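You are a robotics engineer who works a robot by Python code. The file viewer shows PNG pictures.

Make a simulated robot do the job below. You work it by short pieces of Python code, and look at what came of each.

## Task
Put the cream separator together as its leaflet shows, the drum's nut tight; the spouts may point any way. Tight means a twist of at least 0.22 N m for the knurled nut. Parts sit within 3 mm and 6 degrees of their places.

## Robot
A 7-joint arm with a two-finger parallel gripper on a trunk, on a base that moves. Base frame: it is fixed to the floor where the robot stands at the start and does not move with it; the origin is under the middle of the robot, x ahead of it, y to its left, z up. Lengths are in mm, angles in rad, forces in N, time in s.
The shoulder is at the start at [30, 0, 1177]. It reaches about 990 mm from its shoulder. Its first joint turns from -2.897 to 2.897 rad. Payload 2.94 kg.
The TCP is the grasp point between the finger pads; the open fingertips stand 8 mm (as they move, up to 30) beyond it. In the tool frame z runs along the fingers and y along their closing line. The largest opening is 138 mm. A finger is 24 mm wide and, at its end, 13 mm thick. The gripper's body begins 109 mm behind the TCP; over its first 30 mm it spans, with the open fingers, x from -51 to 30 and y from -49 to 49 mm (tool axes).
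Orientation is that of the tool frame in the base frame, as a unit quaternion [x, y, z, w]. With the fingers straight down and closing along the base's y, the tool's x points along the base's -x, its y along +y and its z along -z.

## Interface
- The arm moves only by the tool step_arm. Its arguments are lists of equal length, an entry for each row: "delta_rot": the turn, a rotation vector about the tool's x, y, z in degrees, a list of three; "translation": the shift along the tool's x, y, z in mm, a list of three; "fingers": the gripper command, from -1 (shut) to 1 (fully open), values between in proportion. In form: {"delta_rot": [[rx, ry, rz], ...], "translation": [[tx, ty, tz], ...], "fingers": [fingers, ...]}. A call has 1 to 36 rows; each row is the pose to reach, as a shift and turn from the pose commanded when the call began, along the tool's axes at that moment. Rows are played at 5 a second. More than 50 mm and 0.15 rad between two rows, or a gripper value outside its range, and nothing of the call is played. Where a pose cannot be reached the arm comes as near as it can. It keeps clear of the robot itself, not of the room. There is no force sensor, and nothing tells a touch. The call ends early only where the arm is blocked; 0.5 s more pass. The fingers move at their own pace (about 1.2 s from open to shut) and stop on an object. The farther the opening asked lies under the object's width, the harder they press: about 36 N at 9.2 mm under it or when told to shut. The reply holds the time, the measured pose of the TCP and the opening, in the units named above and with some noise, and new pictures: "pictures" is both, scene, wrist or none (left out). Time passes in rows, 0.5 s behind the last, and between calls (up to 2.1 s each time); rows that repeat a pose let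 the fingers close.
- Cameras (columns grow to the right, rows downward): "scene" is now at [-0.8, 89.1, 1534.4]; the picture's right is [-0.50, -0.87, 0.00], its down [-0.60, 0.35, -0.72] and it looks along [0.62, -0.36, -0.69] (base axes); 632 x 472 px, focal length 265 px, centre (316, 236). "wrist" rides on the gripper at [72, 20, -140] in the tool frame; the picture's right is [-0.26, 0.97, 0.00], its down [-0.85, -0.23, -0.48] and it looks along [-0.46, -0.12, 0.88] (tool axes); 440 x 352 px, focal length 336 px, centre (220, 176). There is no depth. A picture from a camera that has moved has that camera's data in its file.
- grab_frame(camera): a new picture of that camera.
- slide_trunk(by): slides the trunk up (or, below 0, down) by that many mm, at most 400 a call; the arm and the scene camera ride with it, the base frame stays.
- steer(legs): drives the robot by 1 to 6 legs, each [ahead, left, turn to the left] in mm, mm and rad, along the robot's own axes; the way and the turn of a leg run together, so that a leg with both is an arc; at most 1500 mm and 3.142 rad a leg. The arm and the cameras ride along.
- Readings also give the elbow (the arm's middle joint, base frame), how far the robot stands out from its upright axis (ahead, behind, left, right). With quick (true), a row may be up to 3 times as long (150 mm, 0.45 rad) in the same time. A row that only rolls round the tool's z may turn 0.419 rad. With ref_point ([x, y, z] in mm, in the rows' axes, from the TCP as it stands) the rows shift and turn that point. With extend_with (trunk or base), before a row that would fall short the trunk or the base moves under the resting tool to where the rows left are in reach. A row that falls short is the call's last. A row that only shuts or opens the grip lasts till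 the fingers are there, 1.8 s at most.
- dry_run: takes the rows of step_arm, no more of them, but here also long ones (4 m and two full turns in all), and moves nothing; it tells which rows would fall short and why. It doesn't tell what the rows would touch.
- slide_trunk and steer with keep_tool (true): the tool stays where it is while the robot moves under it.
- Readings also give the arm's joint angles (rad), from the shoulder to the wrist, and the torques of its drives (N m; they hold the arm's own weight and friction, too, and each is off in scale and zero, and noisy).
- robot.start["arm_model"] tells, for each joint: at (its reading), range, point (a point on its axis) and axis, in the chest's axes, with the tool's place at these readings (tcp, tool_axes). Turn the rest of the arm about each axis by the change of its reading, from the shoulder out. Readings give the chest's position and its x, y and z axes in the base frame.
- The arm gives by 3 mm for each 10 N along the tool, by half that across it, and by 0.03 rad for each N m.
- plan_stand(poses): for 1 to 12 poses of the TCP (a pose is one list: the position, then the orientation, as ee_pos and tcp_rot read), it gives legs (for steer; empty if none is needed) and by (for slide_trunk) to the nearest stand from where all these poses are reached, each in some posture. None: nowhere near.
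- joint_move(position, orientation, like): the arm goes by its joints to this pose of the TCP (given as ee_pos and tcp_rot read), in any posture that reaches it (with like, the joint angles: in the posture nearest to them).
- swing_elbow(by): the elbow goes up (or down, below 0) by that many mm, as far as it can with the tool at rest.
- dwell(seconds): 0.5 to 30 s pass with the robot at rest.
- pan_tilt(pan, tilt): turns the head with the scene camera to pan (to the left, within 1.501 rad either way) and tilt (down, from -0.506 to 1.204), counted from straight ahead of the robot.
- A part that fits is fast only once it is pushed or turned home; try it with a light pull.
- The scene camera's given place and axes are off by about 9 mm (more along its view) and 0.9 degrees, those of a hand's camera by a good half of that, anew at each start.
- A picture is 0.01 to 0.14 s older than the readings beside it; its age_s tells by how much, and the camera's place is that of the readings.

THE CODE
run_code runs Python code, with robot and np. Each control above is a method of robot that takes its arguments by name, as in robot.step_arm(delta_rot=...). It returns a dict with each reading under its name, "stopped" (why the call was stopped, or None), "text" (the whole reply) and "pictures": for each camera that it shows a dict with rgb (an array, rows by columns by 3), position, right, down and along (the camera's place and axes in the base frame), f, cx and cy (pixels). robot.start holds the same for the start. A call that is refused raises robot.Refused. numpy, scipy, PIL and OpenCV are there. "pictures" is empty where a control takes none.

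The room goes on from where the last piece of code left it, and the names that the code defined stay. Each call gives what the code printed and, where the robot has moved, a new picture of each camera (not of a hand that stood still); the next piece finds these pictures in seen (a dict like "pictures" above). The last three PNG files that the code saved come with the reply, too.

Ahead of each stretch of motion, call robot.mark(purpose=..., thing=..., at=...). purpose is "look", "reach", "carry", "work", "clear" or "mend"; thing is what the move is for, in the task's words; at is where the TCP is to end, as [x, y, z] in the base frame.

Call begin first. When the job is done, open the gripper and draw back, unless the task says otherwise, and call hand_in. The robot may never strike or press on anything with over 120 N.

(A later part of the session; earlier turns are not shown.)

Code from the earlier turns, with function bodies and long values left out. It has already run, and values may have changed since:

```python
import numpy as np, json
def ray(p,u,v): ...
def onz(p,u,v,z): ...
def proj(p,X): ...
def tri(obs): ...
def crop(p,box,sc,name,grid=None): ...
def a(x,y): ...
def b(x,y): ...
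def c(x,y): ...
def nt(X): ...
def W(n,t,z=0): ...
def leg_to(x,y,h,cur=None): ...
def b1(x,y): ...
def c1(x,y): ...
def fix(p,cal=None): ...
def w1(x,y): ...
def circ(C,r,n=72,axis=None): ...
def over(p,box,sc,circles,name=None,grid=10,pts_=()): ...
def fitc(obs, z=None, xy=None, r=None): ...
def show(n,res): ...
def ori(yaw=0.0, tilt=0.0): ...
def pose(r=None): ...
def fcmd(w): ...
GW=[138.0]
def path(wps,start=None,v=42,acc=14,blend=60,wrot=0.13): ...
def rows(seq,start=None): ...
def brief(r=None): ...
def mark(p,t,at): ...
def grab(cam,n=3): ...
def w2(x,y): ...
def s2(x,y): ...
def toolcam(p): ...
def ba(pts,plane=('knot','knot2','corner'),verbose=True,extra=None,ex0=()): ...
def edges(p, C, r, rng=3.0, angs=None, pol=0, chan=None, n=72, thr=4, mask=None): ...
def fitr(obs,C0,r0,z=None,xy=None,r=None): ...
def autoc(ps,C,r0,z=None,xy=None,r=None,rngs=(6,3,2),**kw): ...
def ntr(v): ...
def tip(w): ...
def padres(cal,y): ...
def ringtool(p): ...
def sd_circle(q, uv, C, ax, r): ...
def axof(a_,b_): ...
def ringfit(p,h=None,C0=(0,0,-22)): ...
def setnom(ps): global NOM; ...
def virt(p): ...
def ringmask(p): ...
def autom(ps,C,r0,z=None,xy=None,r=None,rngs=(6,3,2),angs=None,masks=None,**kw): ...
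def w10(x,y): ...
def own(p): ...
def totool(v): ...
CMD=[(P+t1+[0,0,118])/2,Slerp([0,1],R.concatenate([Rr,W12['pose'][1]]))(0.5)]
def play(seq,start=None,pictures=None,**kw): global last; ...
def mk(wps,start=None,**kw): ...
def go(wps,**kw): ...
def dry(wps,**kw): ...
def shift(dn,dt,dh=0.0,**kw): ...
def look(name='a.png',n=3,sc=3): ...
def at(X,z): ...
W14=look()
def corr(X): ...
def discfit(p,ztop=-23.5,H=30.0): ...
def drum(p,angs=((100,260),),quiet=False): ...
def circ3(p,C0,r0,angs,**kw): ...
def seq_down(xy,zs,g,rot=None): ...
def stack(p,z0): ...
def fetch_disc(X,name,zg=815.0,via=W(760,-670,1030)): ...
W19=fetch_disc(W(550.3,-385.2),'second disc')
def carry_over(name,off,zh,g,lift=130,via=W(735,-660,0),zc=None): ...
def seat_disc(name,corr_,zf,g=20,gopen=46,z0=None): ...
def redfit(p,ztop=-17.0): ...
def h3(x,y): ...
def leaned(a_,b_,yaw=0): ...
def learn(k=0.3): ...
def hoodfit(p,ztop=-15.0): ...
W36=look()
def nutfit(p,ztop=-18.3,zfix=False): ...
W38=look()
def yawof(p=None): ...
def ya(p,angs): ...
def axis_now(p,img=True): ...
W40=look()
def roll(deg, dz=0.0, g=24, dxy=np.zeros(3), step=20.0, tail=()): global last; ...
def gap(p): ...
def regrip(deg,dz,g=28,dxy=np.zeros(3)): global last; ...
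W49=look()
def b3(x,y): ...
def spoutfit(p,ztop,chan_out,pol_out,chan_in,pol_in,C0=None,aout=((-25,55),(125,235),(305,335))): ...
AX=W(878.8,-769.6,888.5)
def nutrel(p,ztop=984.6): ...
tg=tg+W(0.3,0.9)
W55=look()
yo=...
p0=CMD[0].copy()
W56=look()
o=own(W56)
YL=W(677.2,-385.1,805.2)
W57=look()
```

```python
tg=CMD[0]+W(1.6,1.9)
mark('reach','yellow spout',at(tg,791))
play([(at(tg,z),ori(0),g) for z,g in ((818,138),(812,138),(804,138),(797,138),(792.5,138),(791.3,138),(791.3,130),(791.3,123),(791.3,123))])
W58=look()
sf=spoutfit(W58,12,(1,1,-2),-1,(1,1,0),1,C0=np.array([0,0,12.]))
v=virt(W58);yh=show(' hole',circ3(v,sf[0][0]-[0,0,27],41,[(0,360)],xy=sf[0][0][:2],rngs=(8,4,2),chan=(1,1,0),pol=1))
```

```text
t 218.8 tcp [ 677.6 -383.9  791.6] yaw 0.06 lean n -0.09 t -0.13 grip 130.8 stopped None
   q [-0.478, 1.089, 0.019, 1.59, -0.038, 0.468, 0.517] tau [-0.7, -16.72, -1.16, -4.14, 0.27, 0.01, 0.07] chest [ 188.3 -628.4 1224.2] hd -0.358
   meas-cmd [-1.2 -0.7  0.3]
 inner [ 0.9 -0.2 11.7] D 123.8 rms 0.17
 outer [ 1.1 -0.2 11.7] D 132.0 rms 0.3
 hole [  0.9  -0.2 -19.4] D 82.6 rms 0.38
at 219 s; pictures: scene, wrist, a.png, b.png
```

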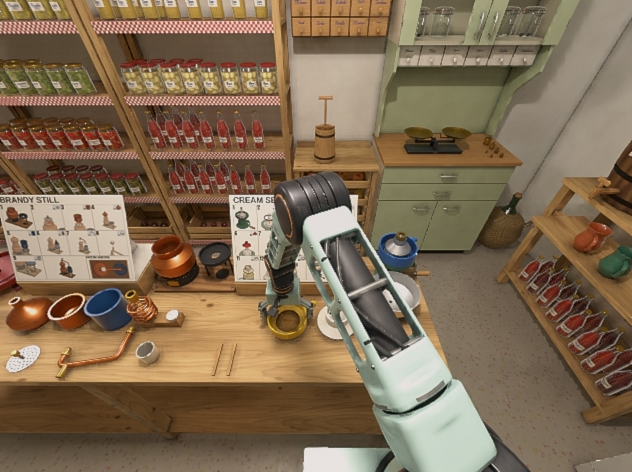

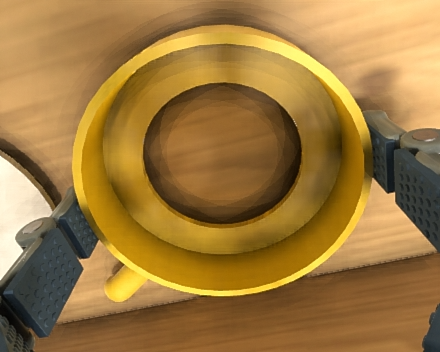

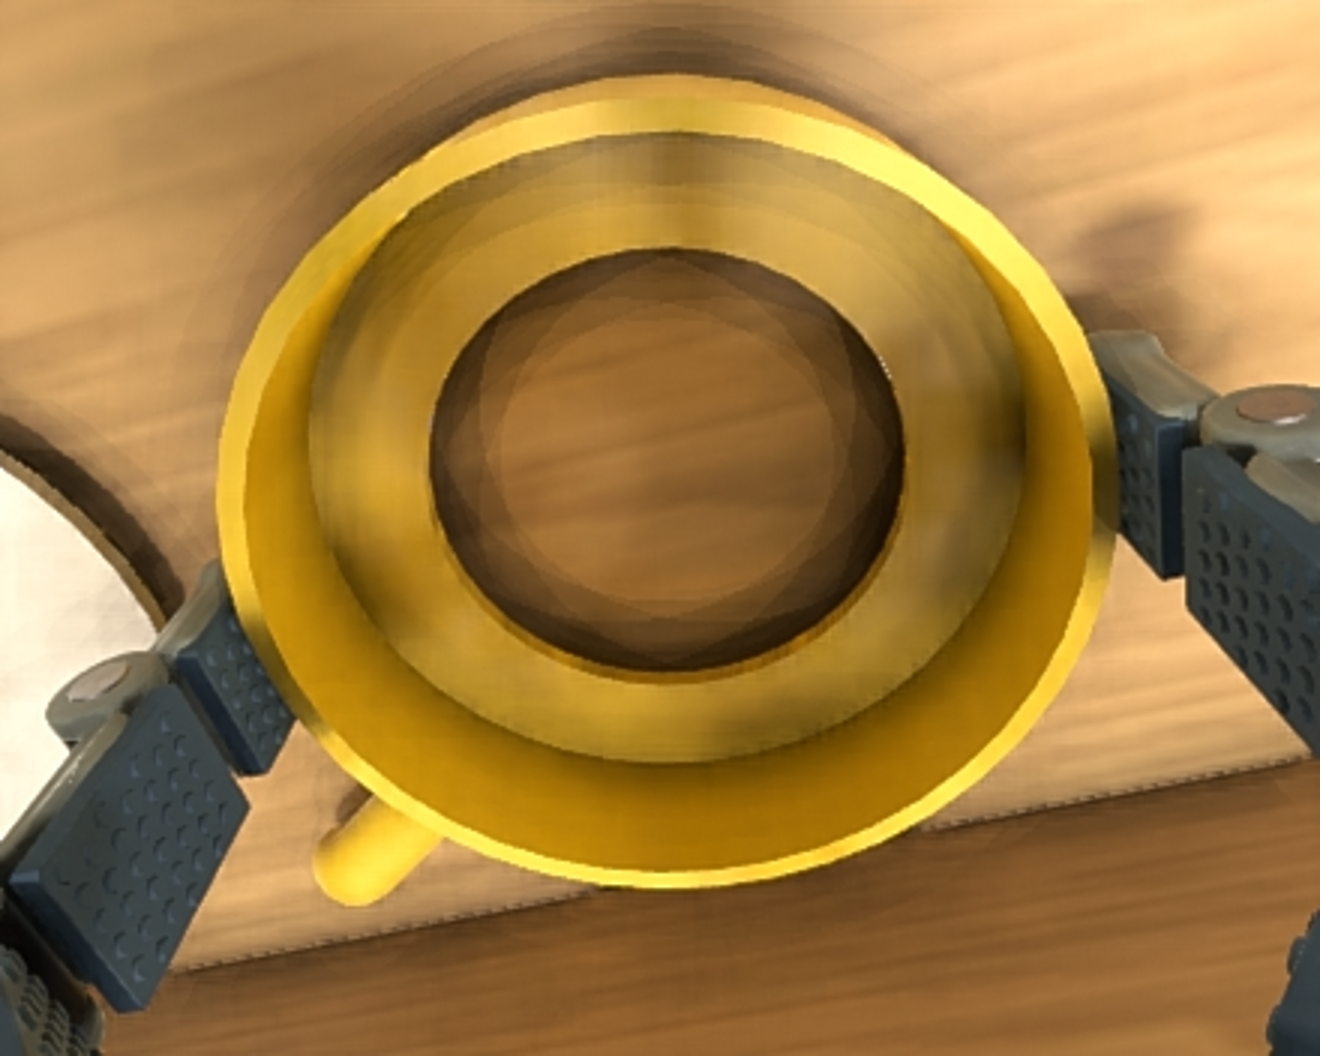

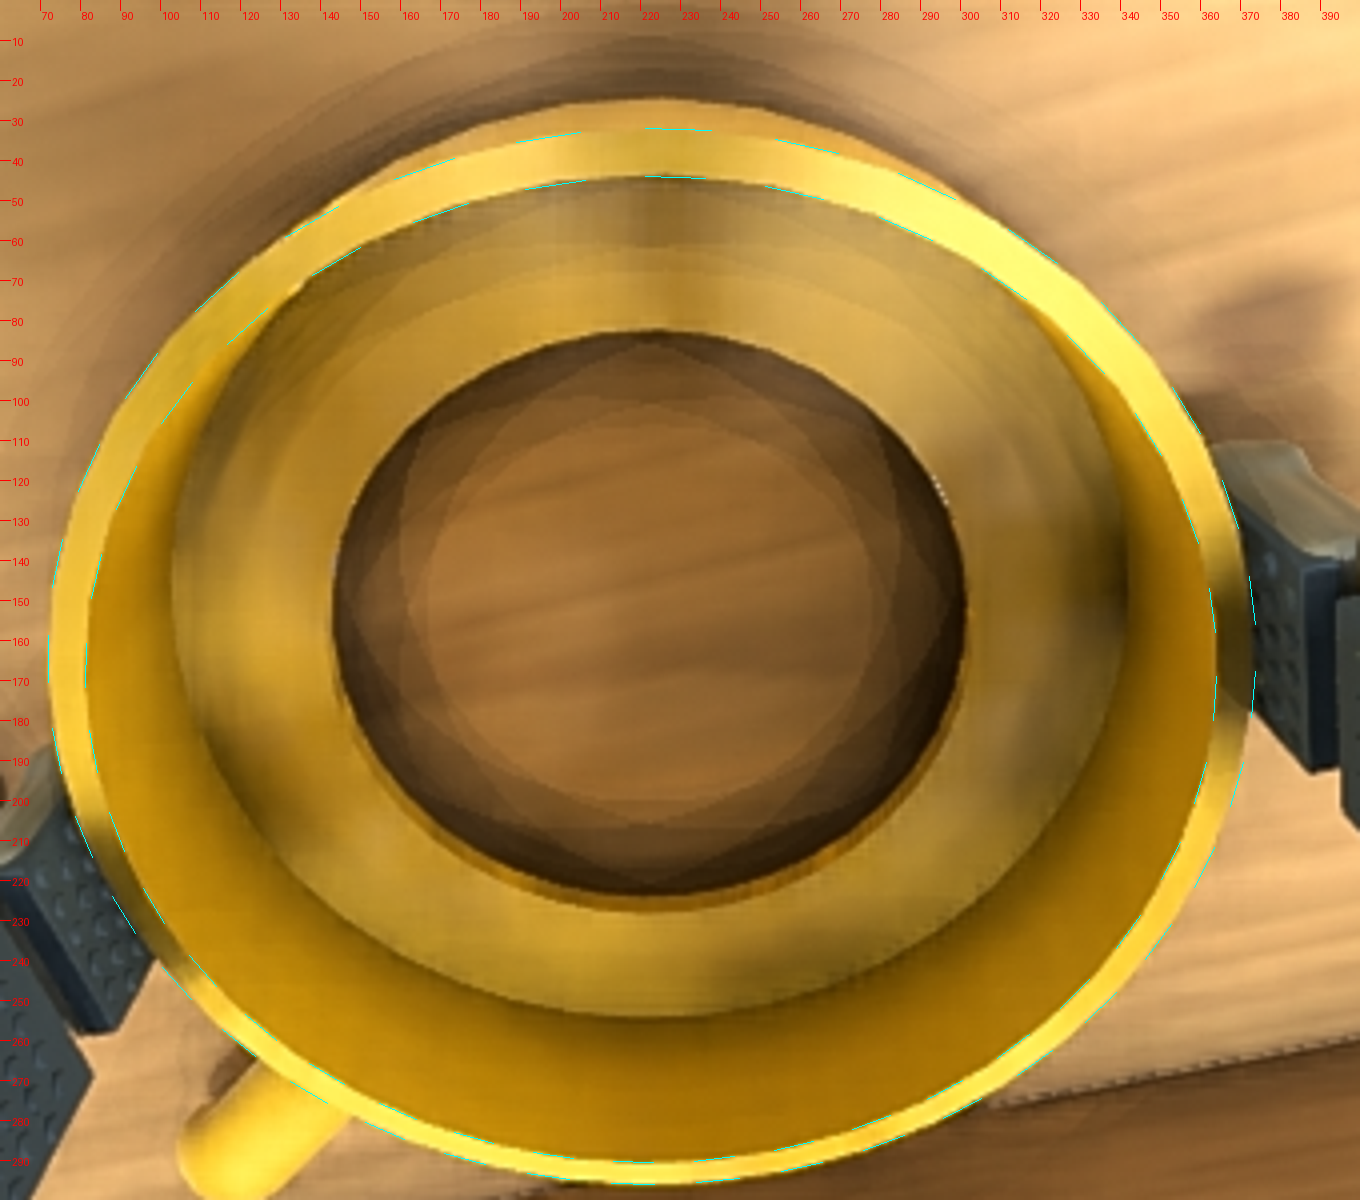

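```python
G=CMD[0].copy();T=at(AX+W(0.0,0.3)-sf[0][0],974.5)
mark('carry','yellow spout',at(T,955))
sq=mk([(G+[0,0,6],ori(0),123)],v=4,acc=2)
sq+=path([(G+W(-5,0,130),ori(0),123),(W(700,-570,1020),ori(0)),(W(765,-735,1042),ori(0)),(at(T,1042),ori(0)),(at(T,992),ori(0))],start=sq[-1][:2],blend=70,v=44,acc=9)
sq=sq[:-1]+[(at(T,z),ori(0),123) for z in (991,982,977,974.5)]
for p_,r_,g_ in sq[-13:]: print(nt(p_),end=' ')
play(sq)
W59=look()
sf=spoutfit(W59,12,(1,1,-2),-1,(1,1,0),1,C0=np.array([0,0,12.]));nr=nutrel(W59)
v=virt(W59);show(' nut free z',circ3(v,nr[1][0],9.35,[(0,360)],r=9.35,rngs=(2,2)));
```

```text
[ 710.6 -592.7 1020.4] [ 724.7 -632.8 1028.4] [ 740.4 -672.7 1033.7] [ 760.2 -710.6 1038.5] [ 792.1 -739.3 1041.4] [ 832.1 -755.2 1042. ] [ 865.7 -765.4 1039.9] [ 877.8 -769.1 1018.5] [ 877.9 -769.1 1000.8] [ 877.9 -769.1  991. ] [ 877.9 -769.1  982. ] [ 877.9 -769.1  977. ] [ 877.9 -769.1  974.5] t 224.1 tcp [ 879.5 -769.5  974.1] yaw 0.06 lean n -0.09 t -0.13 grip 130.8 stopped None
   q [0.208, 1.126, 0.002, 0.84, -0.005, 1.182, -0.209] tau [0.36, -20.84, -0.74, -7.83, 0.2, 0.05, -0.05] chest [ 188.5 -628.4 1224.2] hd -0.358
   meas-cmd [ 1.7 -0.4 -0.4]
 inner [ 1.  -0.3 11.6] D 123.8 rms 0.19
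 outer [ 1.   0.1 11.6] D 131.9 rms 0.2
 nut top [ 1.4  0.  10.5] D 34 rms 0.31
 nut hole [ 1.3  0.  10.5] D 18.8 rms 0.18
 nut free z [ 0.9  0.1 11.2] D 18.7 rms 0.18
at 224 s; pictures: scene, wrist, a.png, b.png
```

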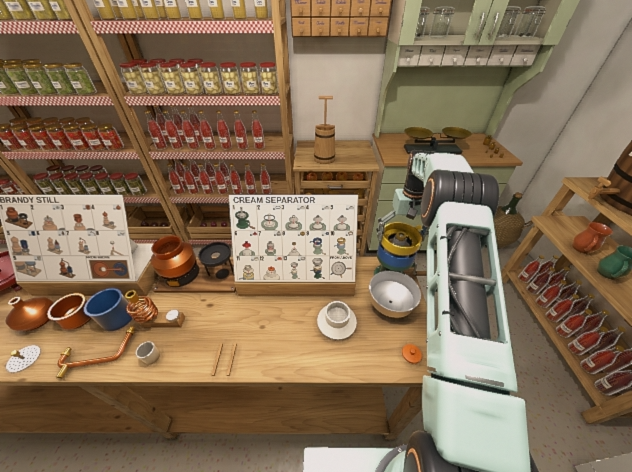

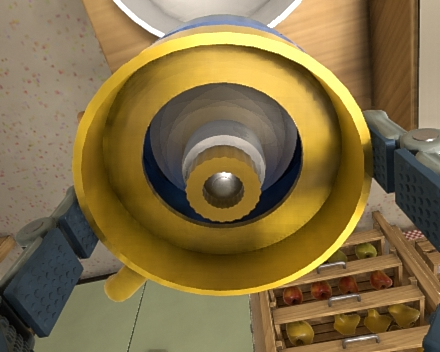

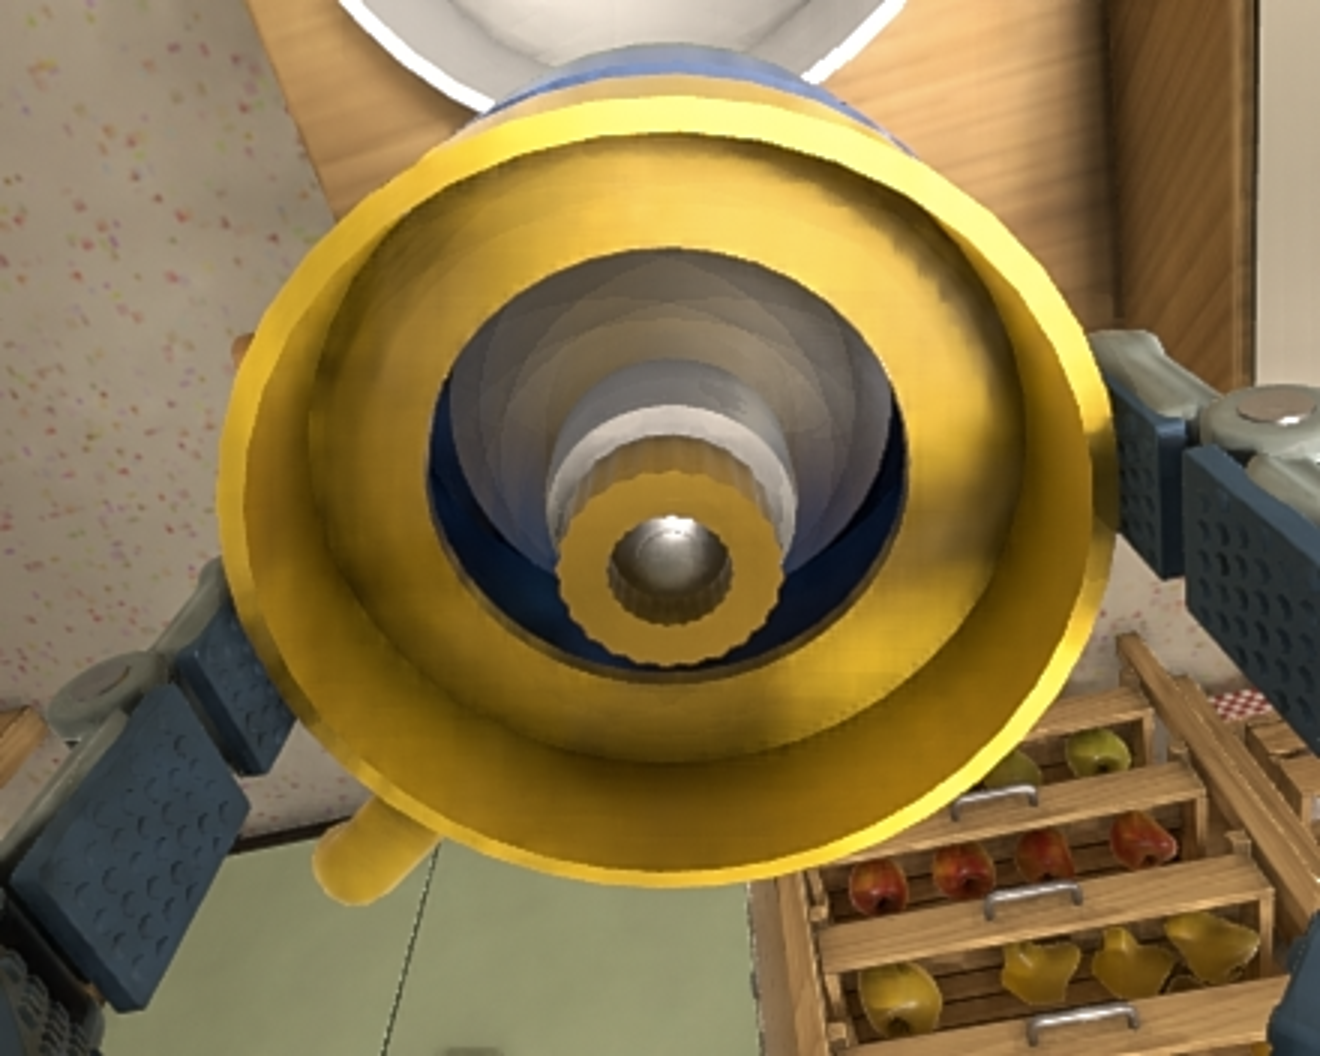

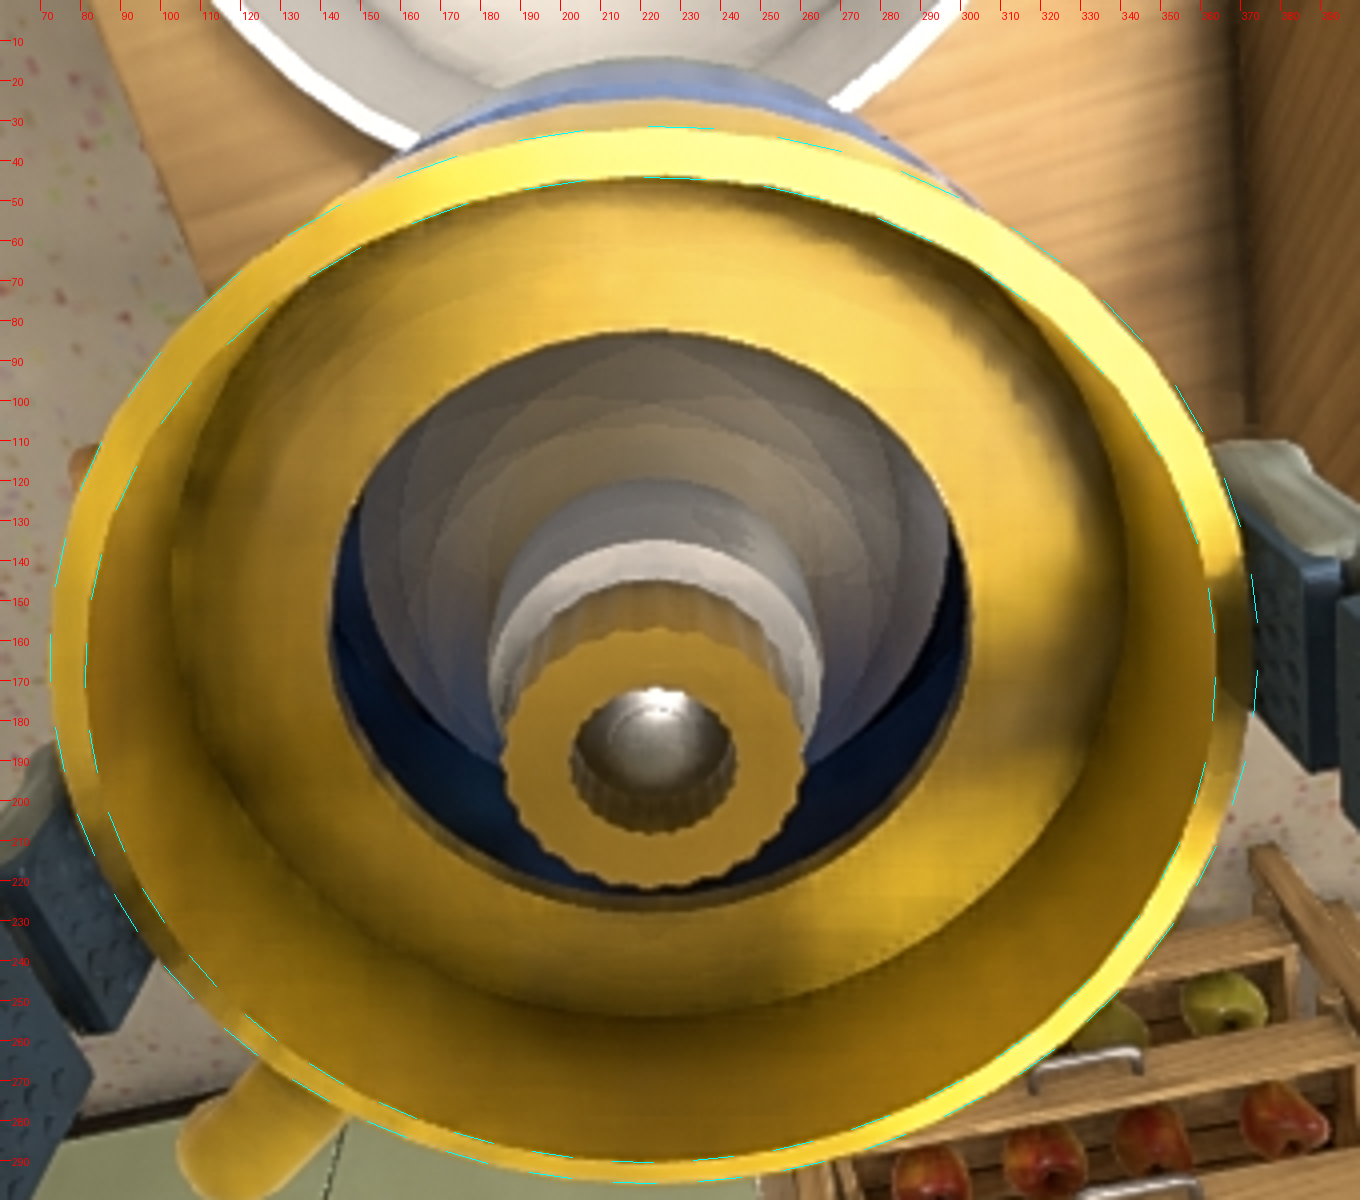

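```python
tg=CMD[0]+W(0,0.4)
mark('carry','yellow spout',at(tg,954))
play(seq_down(tg,[971.5,967.5,963.5,959.5,956.5,954],123))
W60=look()
sf=spoutfit(W60,12,(1,1,-2),-1,(1,1,0),1,C0=np.array([0,0,12.]));nr=nutrel(W60)
v=virt(W60);show(' nut free z',circ3(v,nr[1][0],9.35,[(0,360)],r=9.35,rngs=(2,2)));
```

```text
t 225.7 tcp [ 877.1 -770.2  954.7] yaw 0.06 lean n -0.09 t -0.13 grip 130.8 stopped None
   q [0.208, 1.15, 0.002, 0.846, -0.005, 1.148, -0.209] tau [1.1, -18.74, -0.39, -7.28, 0.37, 0.09, -0.16] chest [ 188.2 -628.4 1224.2] hd -0.36
   meas-cmd [-0.8 -1.5  0.7]
 inner [ 1.  -0.3 11.7] D 123.8 rms 0.21
 outer [ 1.   0.1 11.7] D 131.9 rms 0.19
 nut top [ 1.3 -0.3 29.9] D 34 rms 0.31
 nut hole [ 1.4 -0.4 29.9] D 18.7 rms 0.18
 nut free z [ 1.3 -0.3 30. ] D 18.7 rms 0.18
at 226 s; pictures: scene, wrist, a.png, b.png
```

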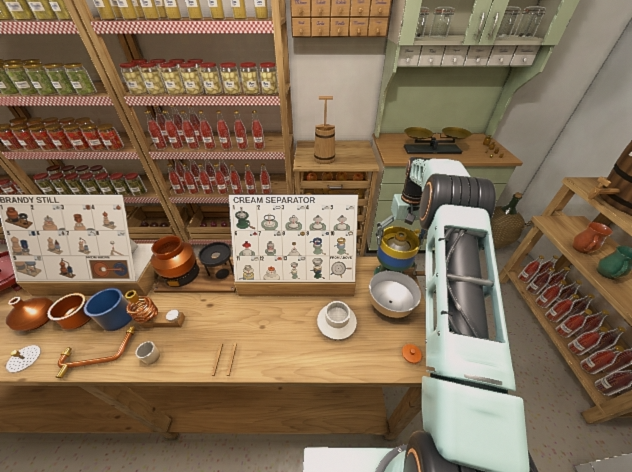

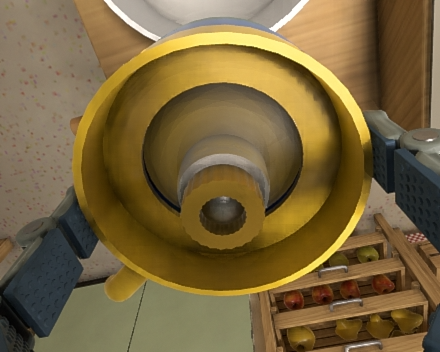

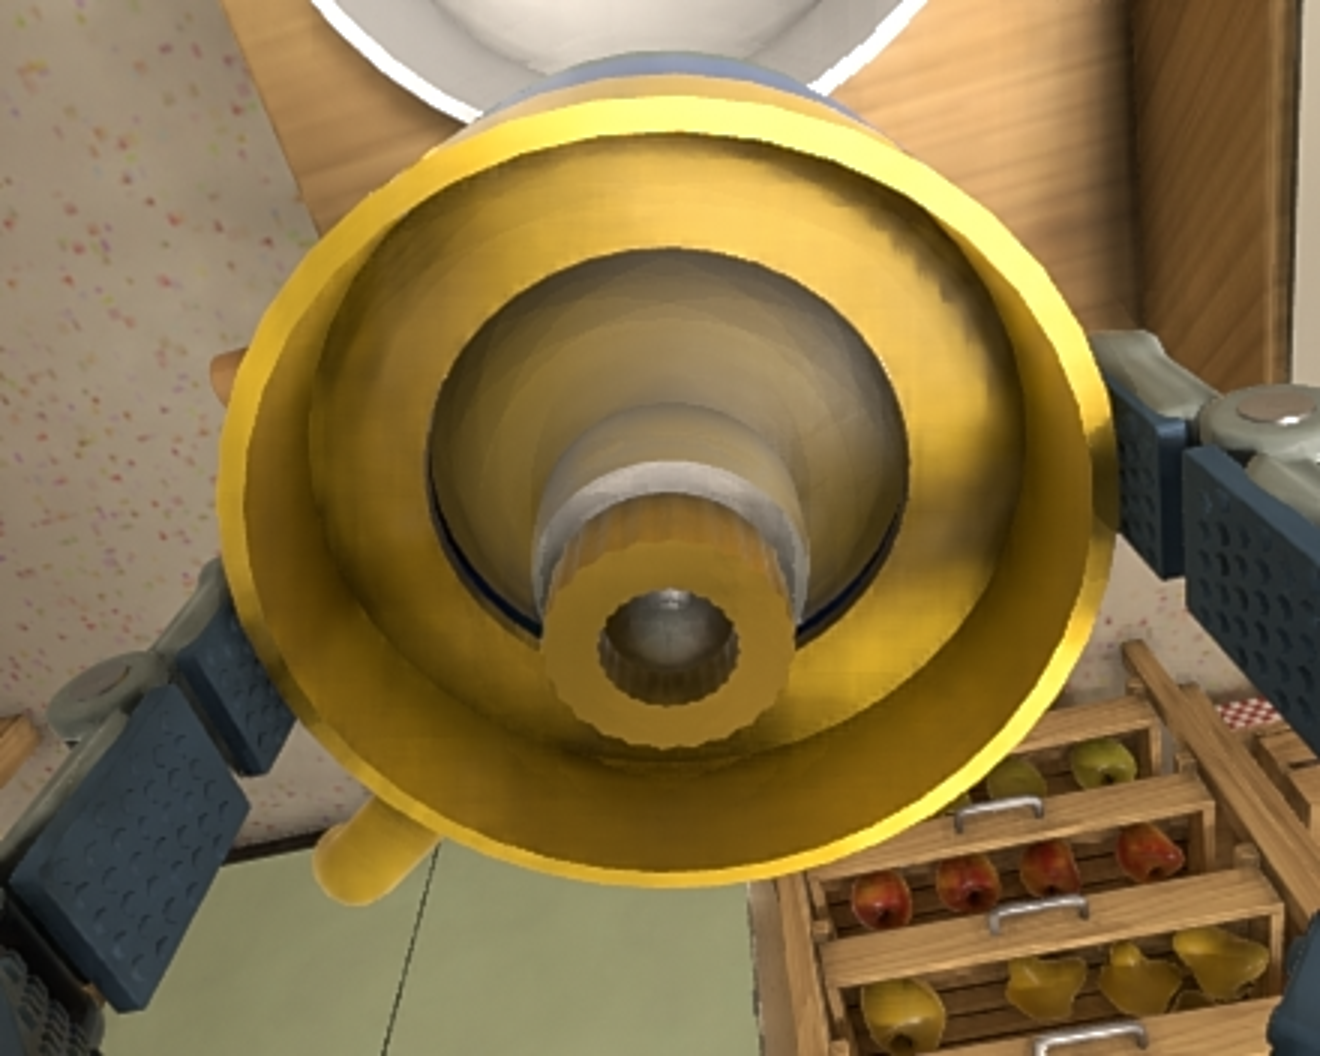

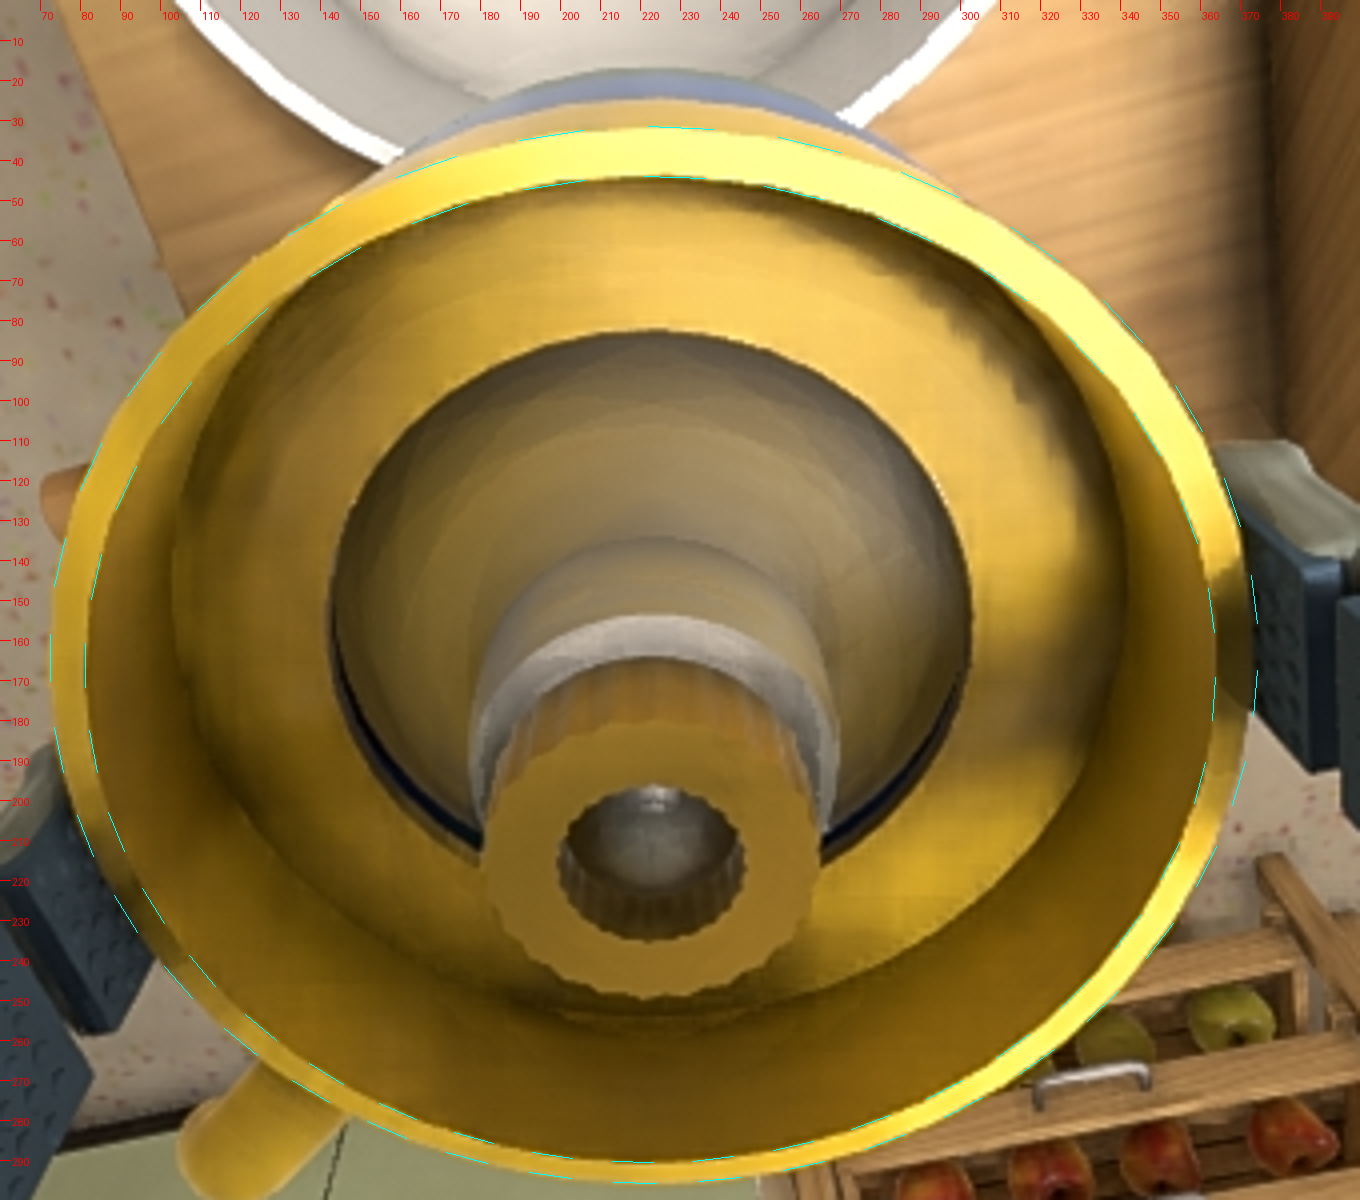

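```python
p0=CMD[0].copy(); print(nt(p0), GW)
import inspect
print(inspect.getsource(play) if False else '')
mark('clear','yellow spout',p0+[0,0,62])
r=play([(p0+[0,0,1.5],ori(0),130),(p0+[0,0,2],ori(0),138),(p0+[0,0,8],ori(0),138),(p0+[0,0,22],ori(0),138),(p0+[0,0,44],ori(0),138),(p0+[0,0,62],ori(0),138)])
print(pose())
```

```text
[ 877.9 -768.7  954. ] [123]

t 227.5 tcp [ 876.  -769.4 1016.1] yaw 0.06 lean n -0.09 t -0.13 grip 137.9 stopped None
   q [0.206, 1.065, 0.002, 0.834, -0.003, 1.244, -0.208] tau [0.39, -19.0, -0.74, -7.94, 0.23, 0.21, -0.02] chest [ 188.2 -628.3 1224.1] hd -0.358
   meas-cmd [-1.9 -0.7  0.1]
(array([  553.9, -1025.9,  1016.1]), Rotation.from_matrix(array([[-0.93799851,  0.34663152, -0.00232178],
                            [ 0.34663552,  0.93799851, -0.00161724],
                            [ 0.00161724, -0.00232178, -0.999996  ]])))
at 228 s; pictures: scene, wrist
```

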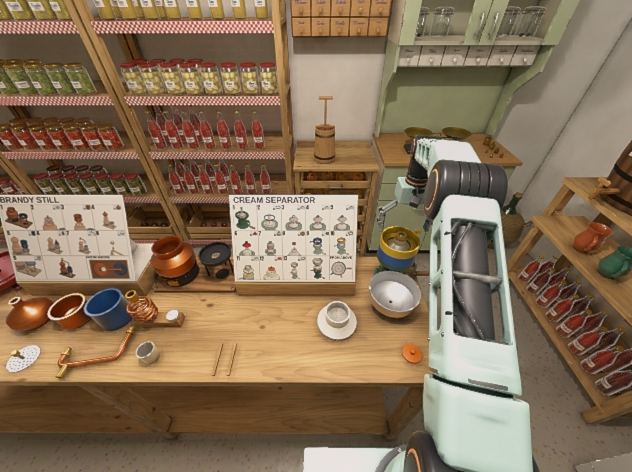

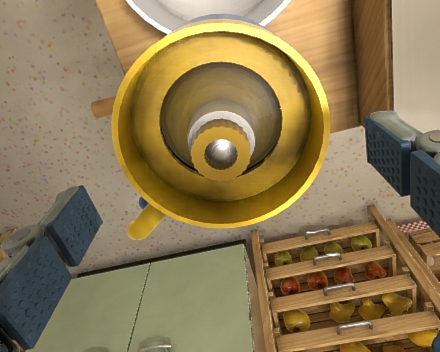

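```python
W61=look('a.png')
S10=grab('scene',6)
from PIL import Image
im=Image.fromarray(np.asarray(S10['rgb']).astype(np.uint8))
im.crop((220,185,370,295)).resize((1350,990),Image.LANCZOS).save('b.png')
im.crop((300,200,440,380)).resize((980,1260),Image.LANCZOS).save('c.png')
```

```text
at 228 s; pictures: a.png, b.png, c.png
```

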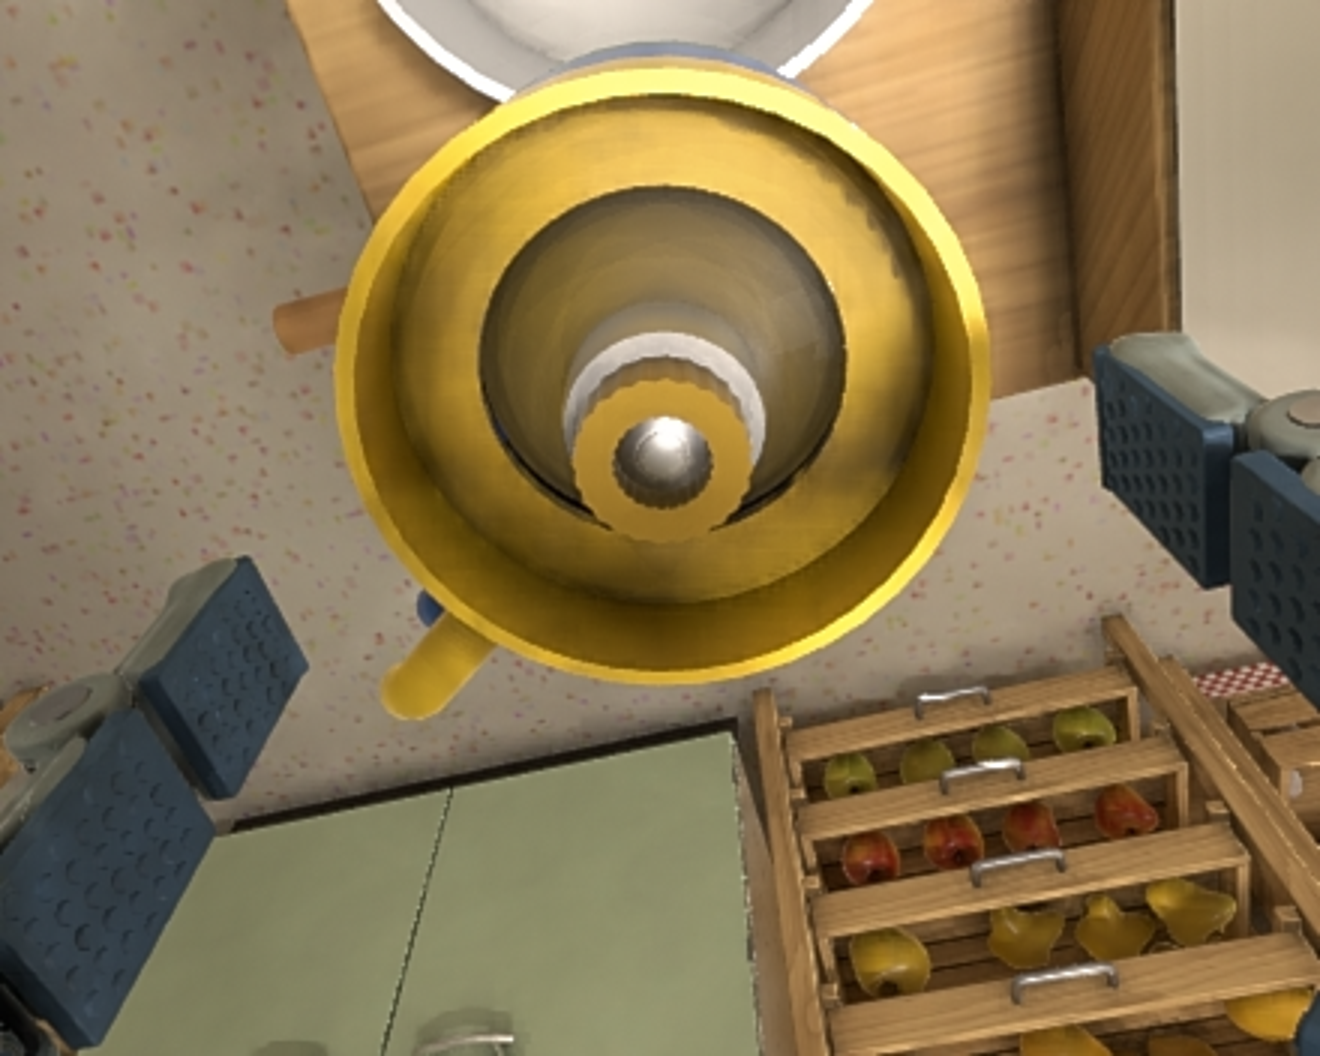

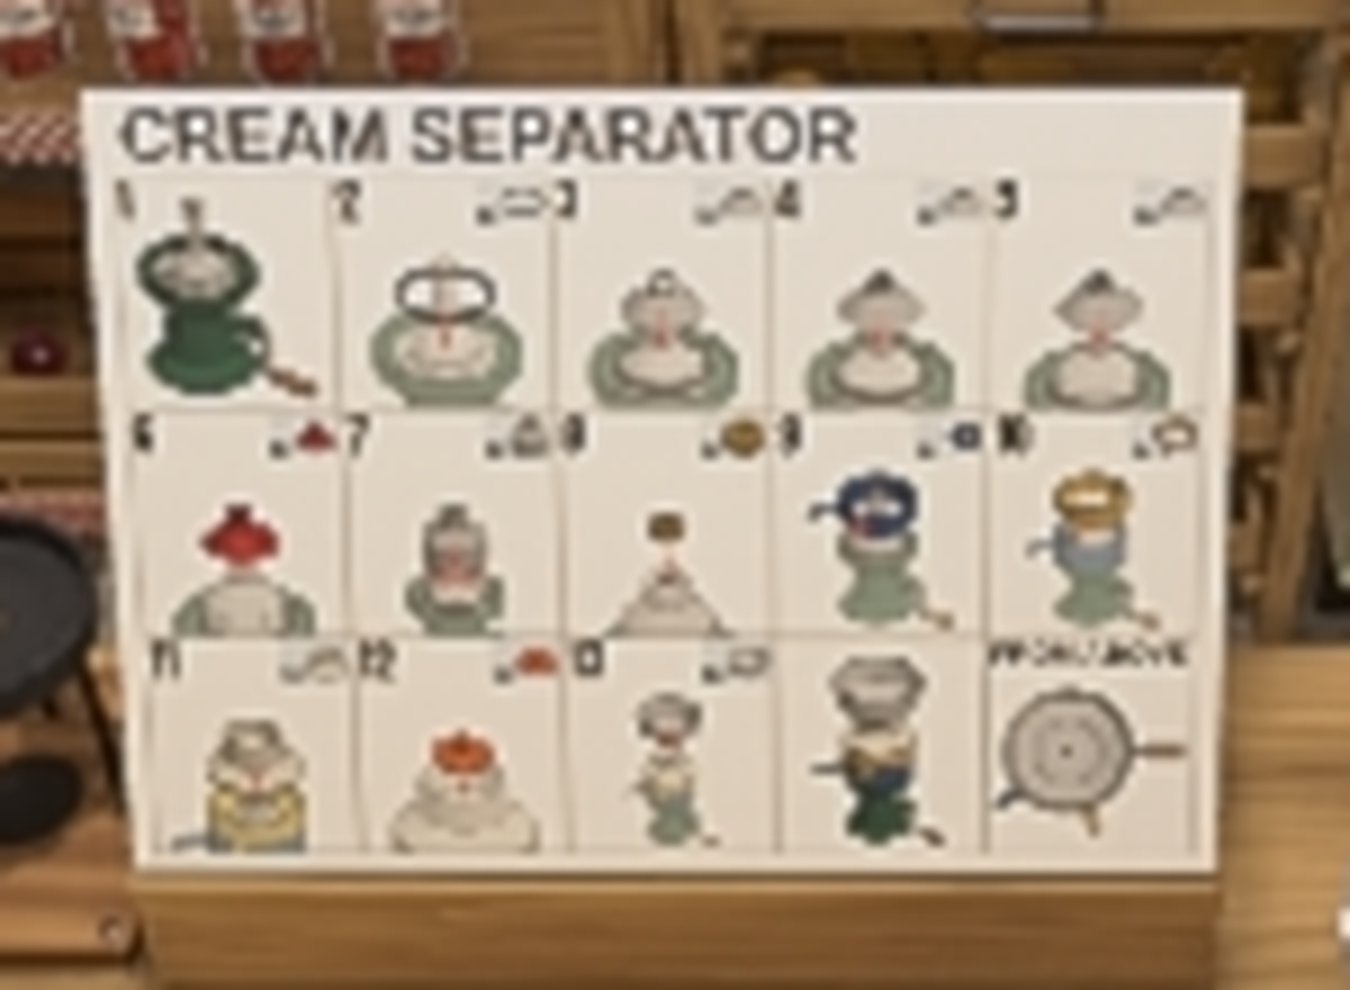

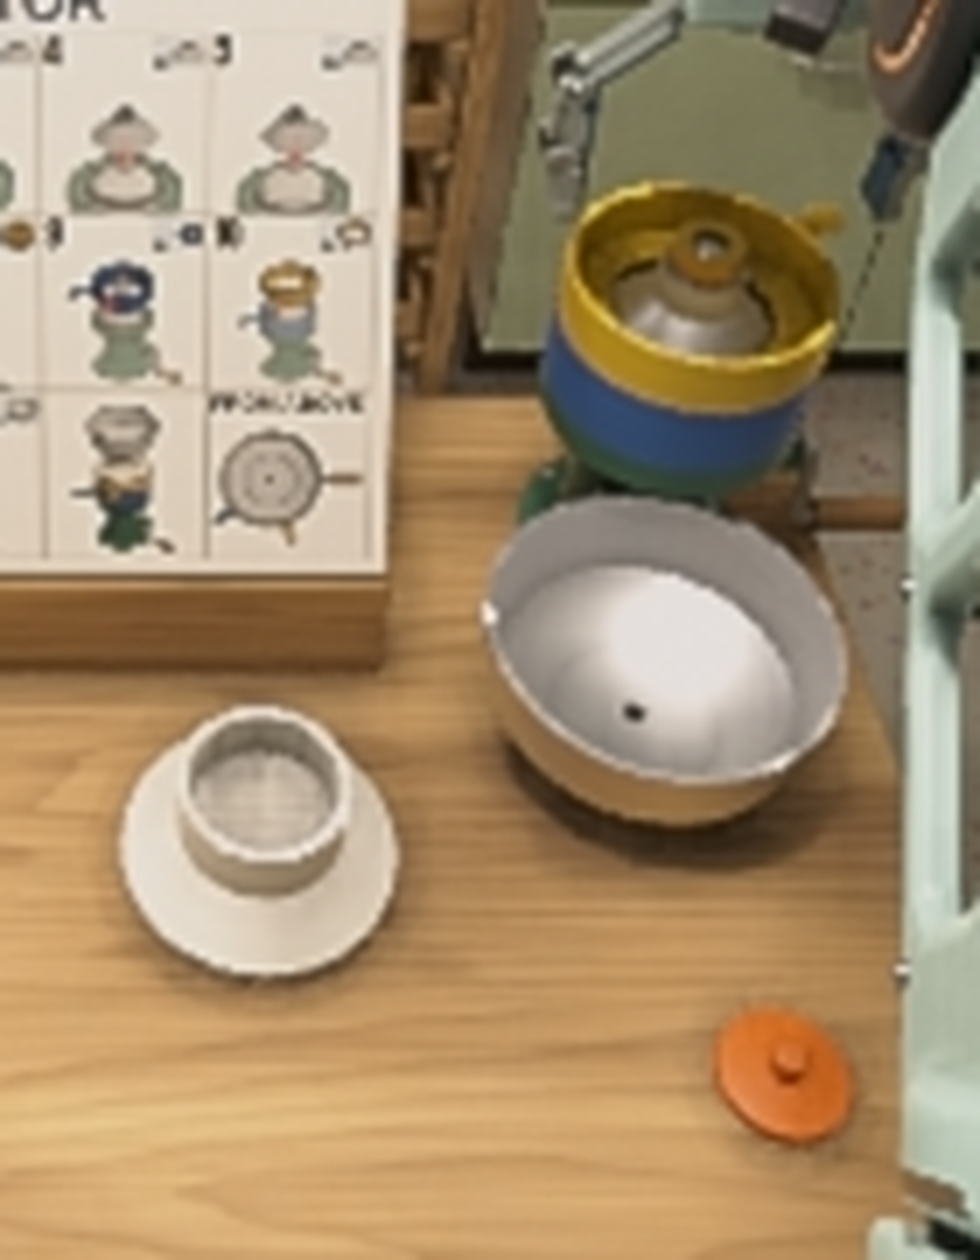

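```python
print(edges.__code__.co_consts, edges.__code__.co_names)
p=own(W61) if True else None
print(type(p), p.keys())
print(nt(p['position']))
v=virt(W61); print(v['position'])
for ch in [None]:
    for nm,r0,kw in [('inner',61.9,dict(r=61.9)),('outer',66,dict(r=66))]:
        try:
            res=circ3(fix(W61) if 'fixed' not in W61 else W61, at(AX,966.4), r0, ((0,360),), rngs=(2.5,1.5,1.2), **kw)
            show(nm,res)
        except Exception as e: print(nm,'err',e)
print(W61.keys())
```

```text
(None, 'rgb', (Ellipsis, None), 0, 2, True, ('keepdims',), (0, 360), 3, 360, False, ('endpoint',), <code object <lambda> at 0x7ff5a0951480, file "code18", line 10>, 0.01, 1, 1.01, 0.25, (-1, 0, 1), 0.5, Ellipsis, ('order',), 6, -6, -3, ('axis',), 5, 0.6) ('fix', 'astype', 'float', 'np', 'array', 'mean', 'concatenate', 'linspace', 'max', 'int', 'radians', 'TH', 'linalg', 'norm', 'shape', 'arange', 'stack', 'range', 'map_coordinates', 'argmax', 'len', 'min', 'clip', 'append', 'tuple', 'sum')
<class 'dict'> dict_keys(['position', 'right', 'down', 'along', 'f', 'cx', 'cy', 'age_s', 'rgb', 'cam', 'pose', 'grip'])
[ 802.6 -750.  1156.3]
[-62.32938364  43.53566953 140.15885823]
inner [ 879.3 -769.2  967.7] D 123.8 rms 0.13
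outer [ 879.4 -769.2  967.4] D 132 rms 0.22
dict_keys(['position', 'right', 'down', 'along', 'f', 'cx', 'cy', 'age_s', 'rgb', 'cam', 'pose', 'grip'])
at 228 s; pictures: none, as the robot has not moved
```

```python
Cw=W(680,-552,800)
L=[]
for i in range(62):
    p=globals()['W%d'%i]
    try:
        q=fix(p); uv=proj(q,Cw)
        d=(Cw-np.array(q['position']))@np.array(q['along'])
        if d>0 and -30<uv[0]<470 and -30<uv[1]<380: print(i,np.round(uv),round(d),np.round(nt(q['position']))); L.append(i)
    except Exception as e: print(i,e)
```

```text
0 [129. 326.] 675 [  78. -421. 1248.]
9 [419.  19.] 347 [ 604. -745. 1182.]
14 [188. 303.] 272 [ 473. -469.  988.]
15 [183. 344.] 239 [ 474. -470.  951.]
19 [ 54. 362.] 254 [ 476. -366.  954.]
27 [422.  -6.] 353 [ 620. -753. 1204.]
36 [ 23. 201.] 214 [ 658. -722.  980.]
37 [-27. 251.] 173 [ 657. -724.  932.]
38 [229. 276.] 498 [ 929. -830. 1163.]
39 [228. 279.] 491 [ 925. -829. 1156.]
40 [227. 285.] 483 [ 925. -827. 1149.]
41 [ 69. 242.] 444 [ 951. -777. 1147.]
42 [227. 287.] 481 [ 925. -829. 1146.]
43 [ 69. 245.] 442 [ 952. -777. 1144.]
44 [ 71. 247.] 443 [ 953. -776. 1145.]
at 228 s; pictures: none, as the robot has not moved
```

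```python
cs=[(W(680,-552,826),40),(W(680,-552,773),66),(W(680,-552,759),61)]
over(W14,(100,220,290,352),7,cs,'a.png')
over(W40,(160,220,300,352),8,cs,'b.png')
over(W36,(0,100,160,330),5,cs,'c.png')
```

```text
at 228 s; pictures: a.png, b.png, c.png
```

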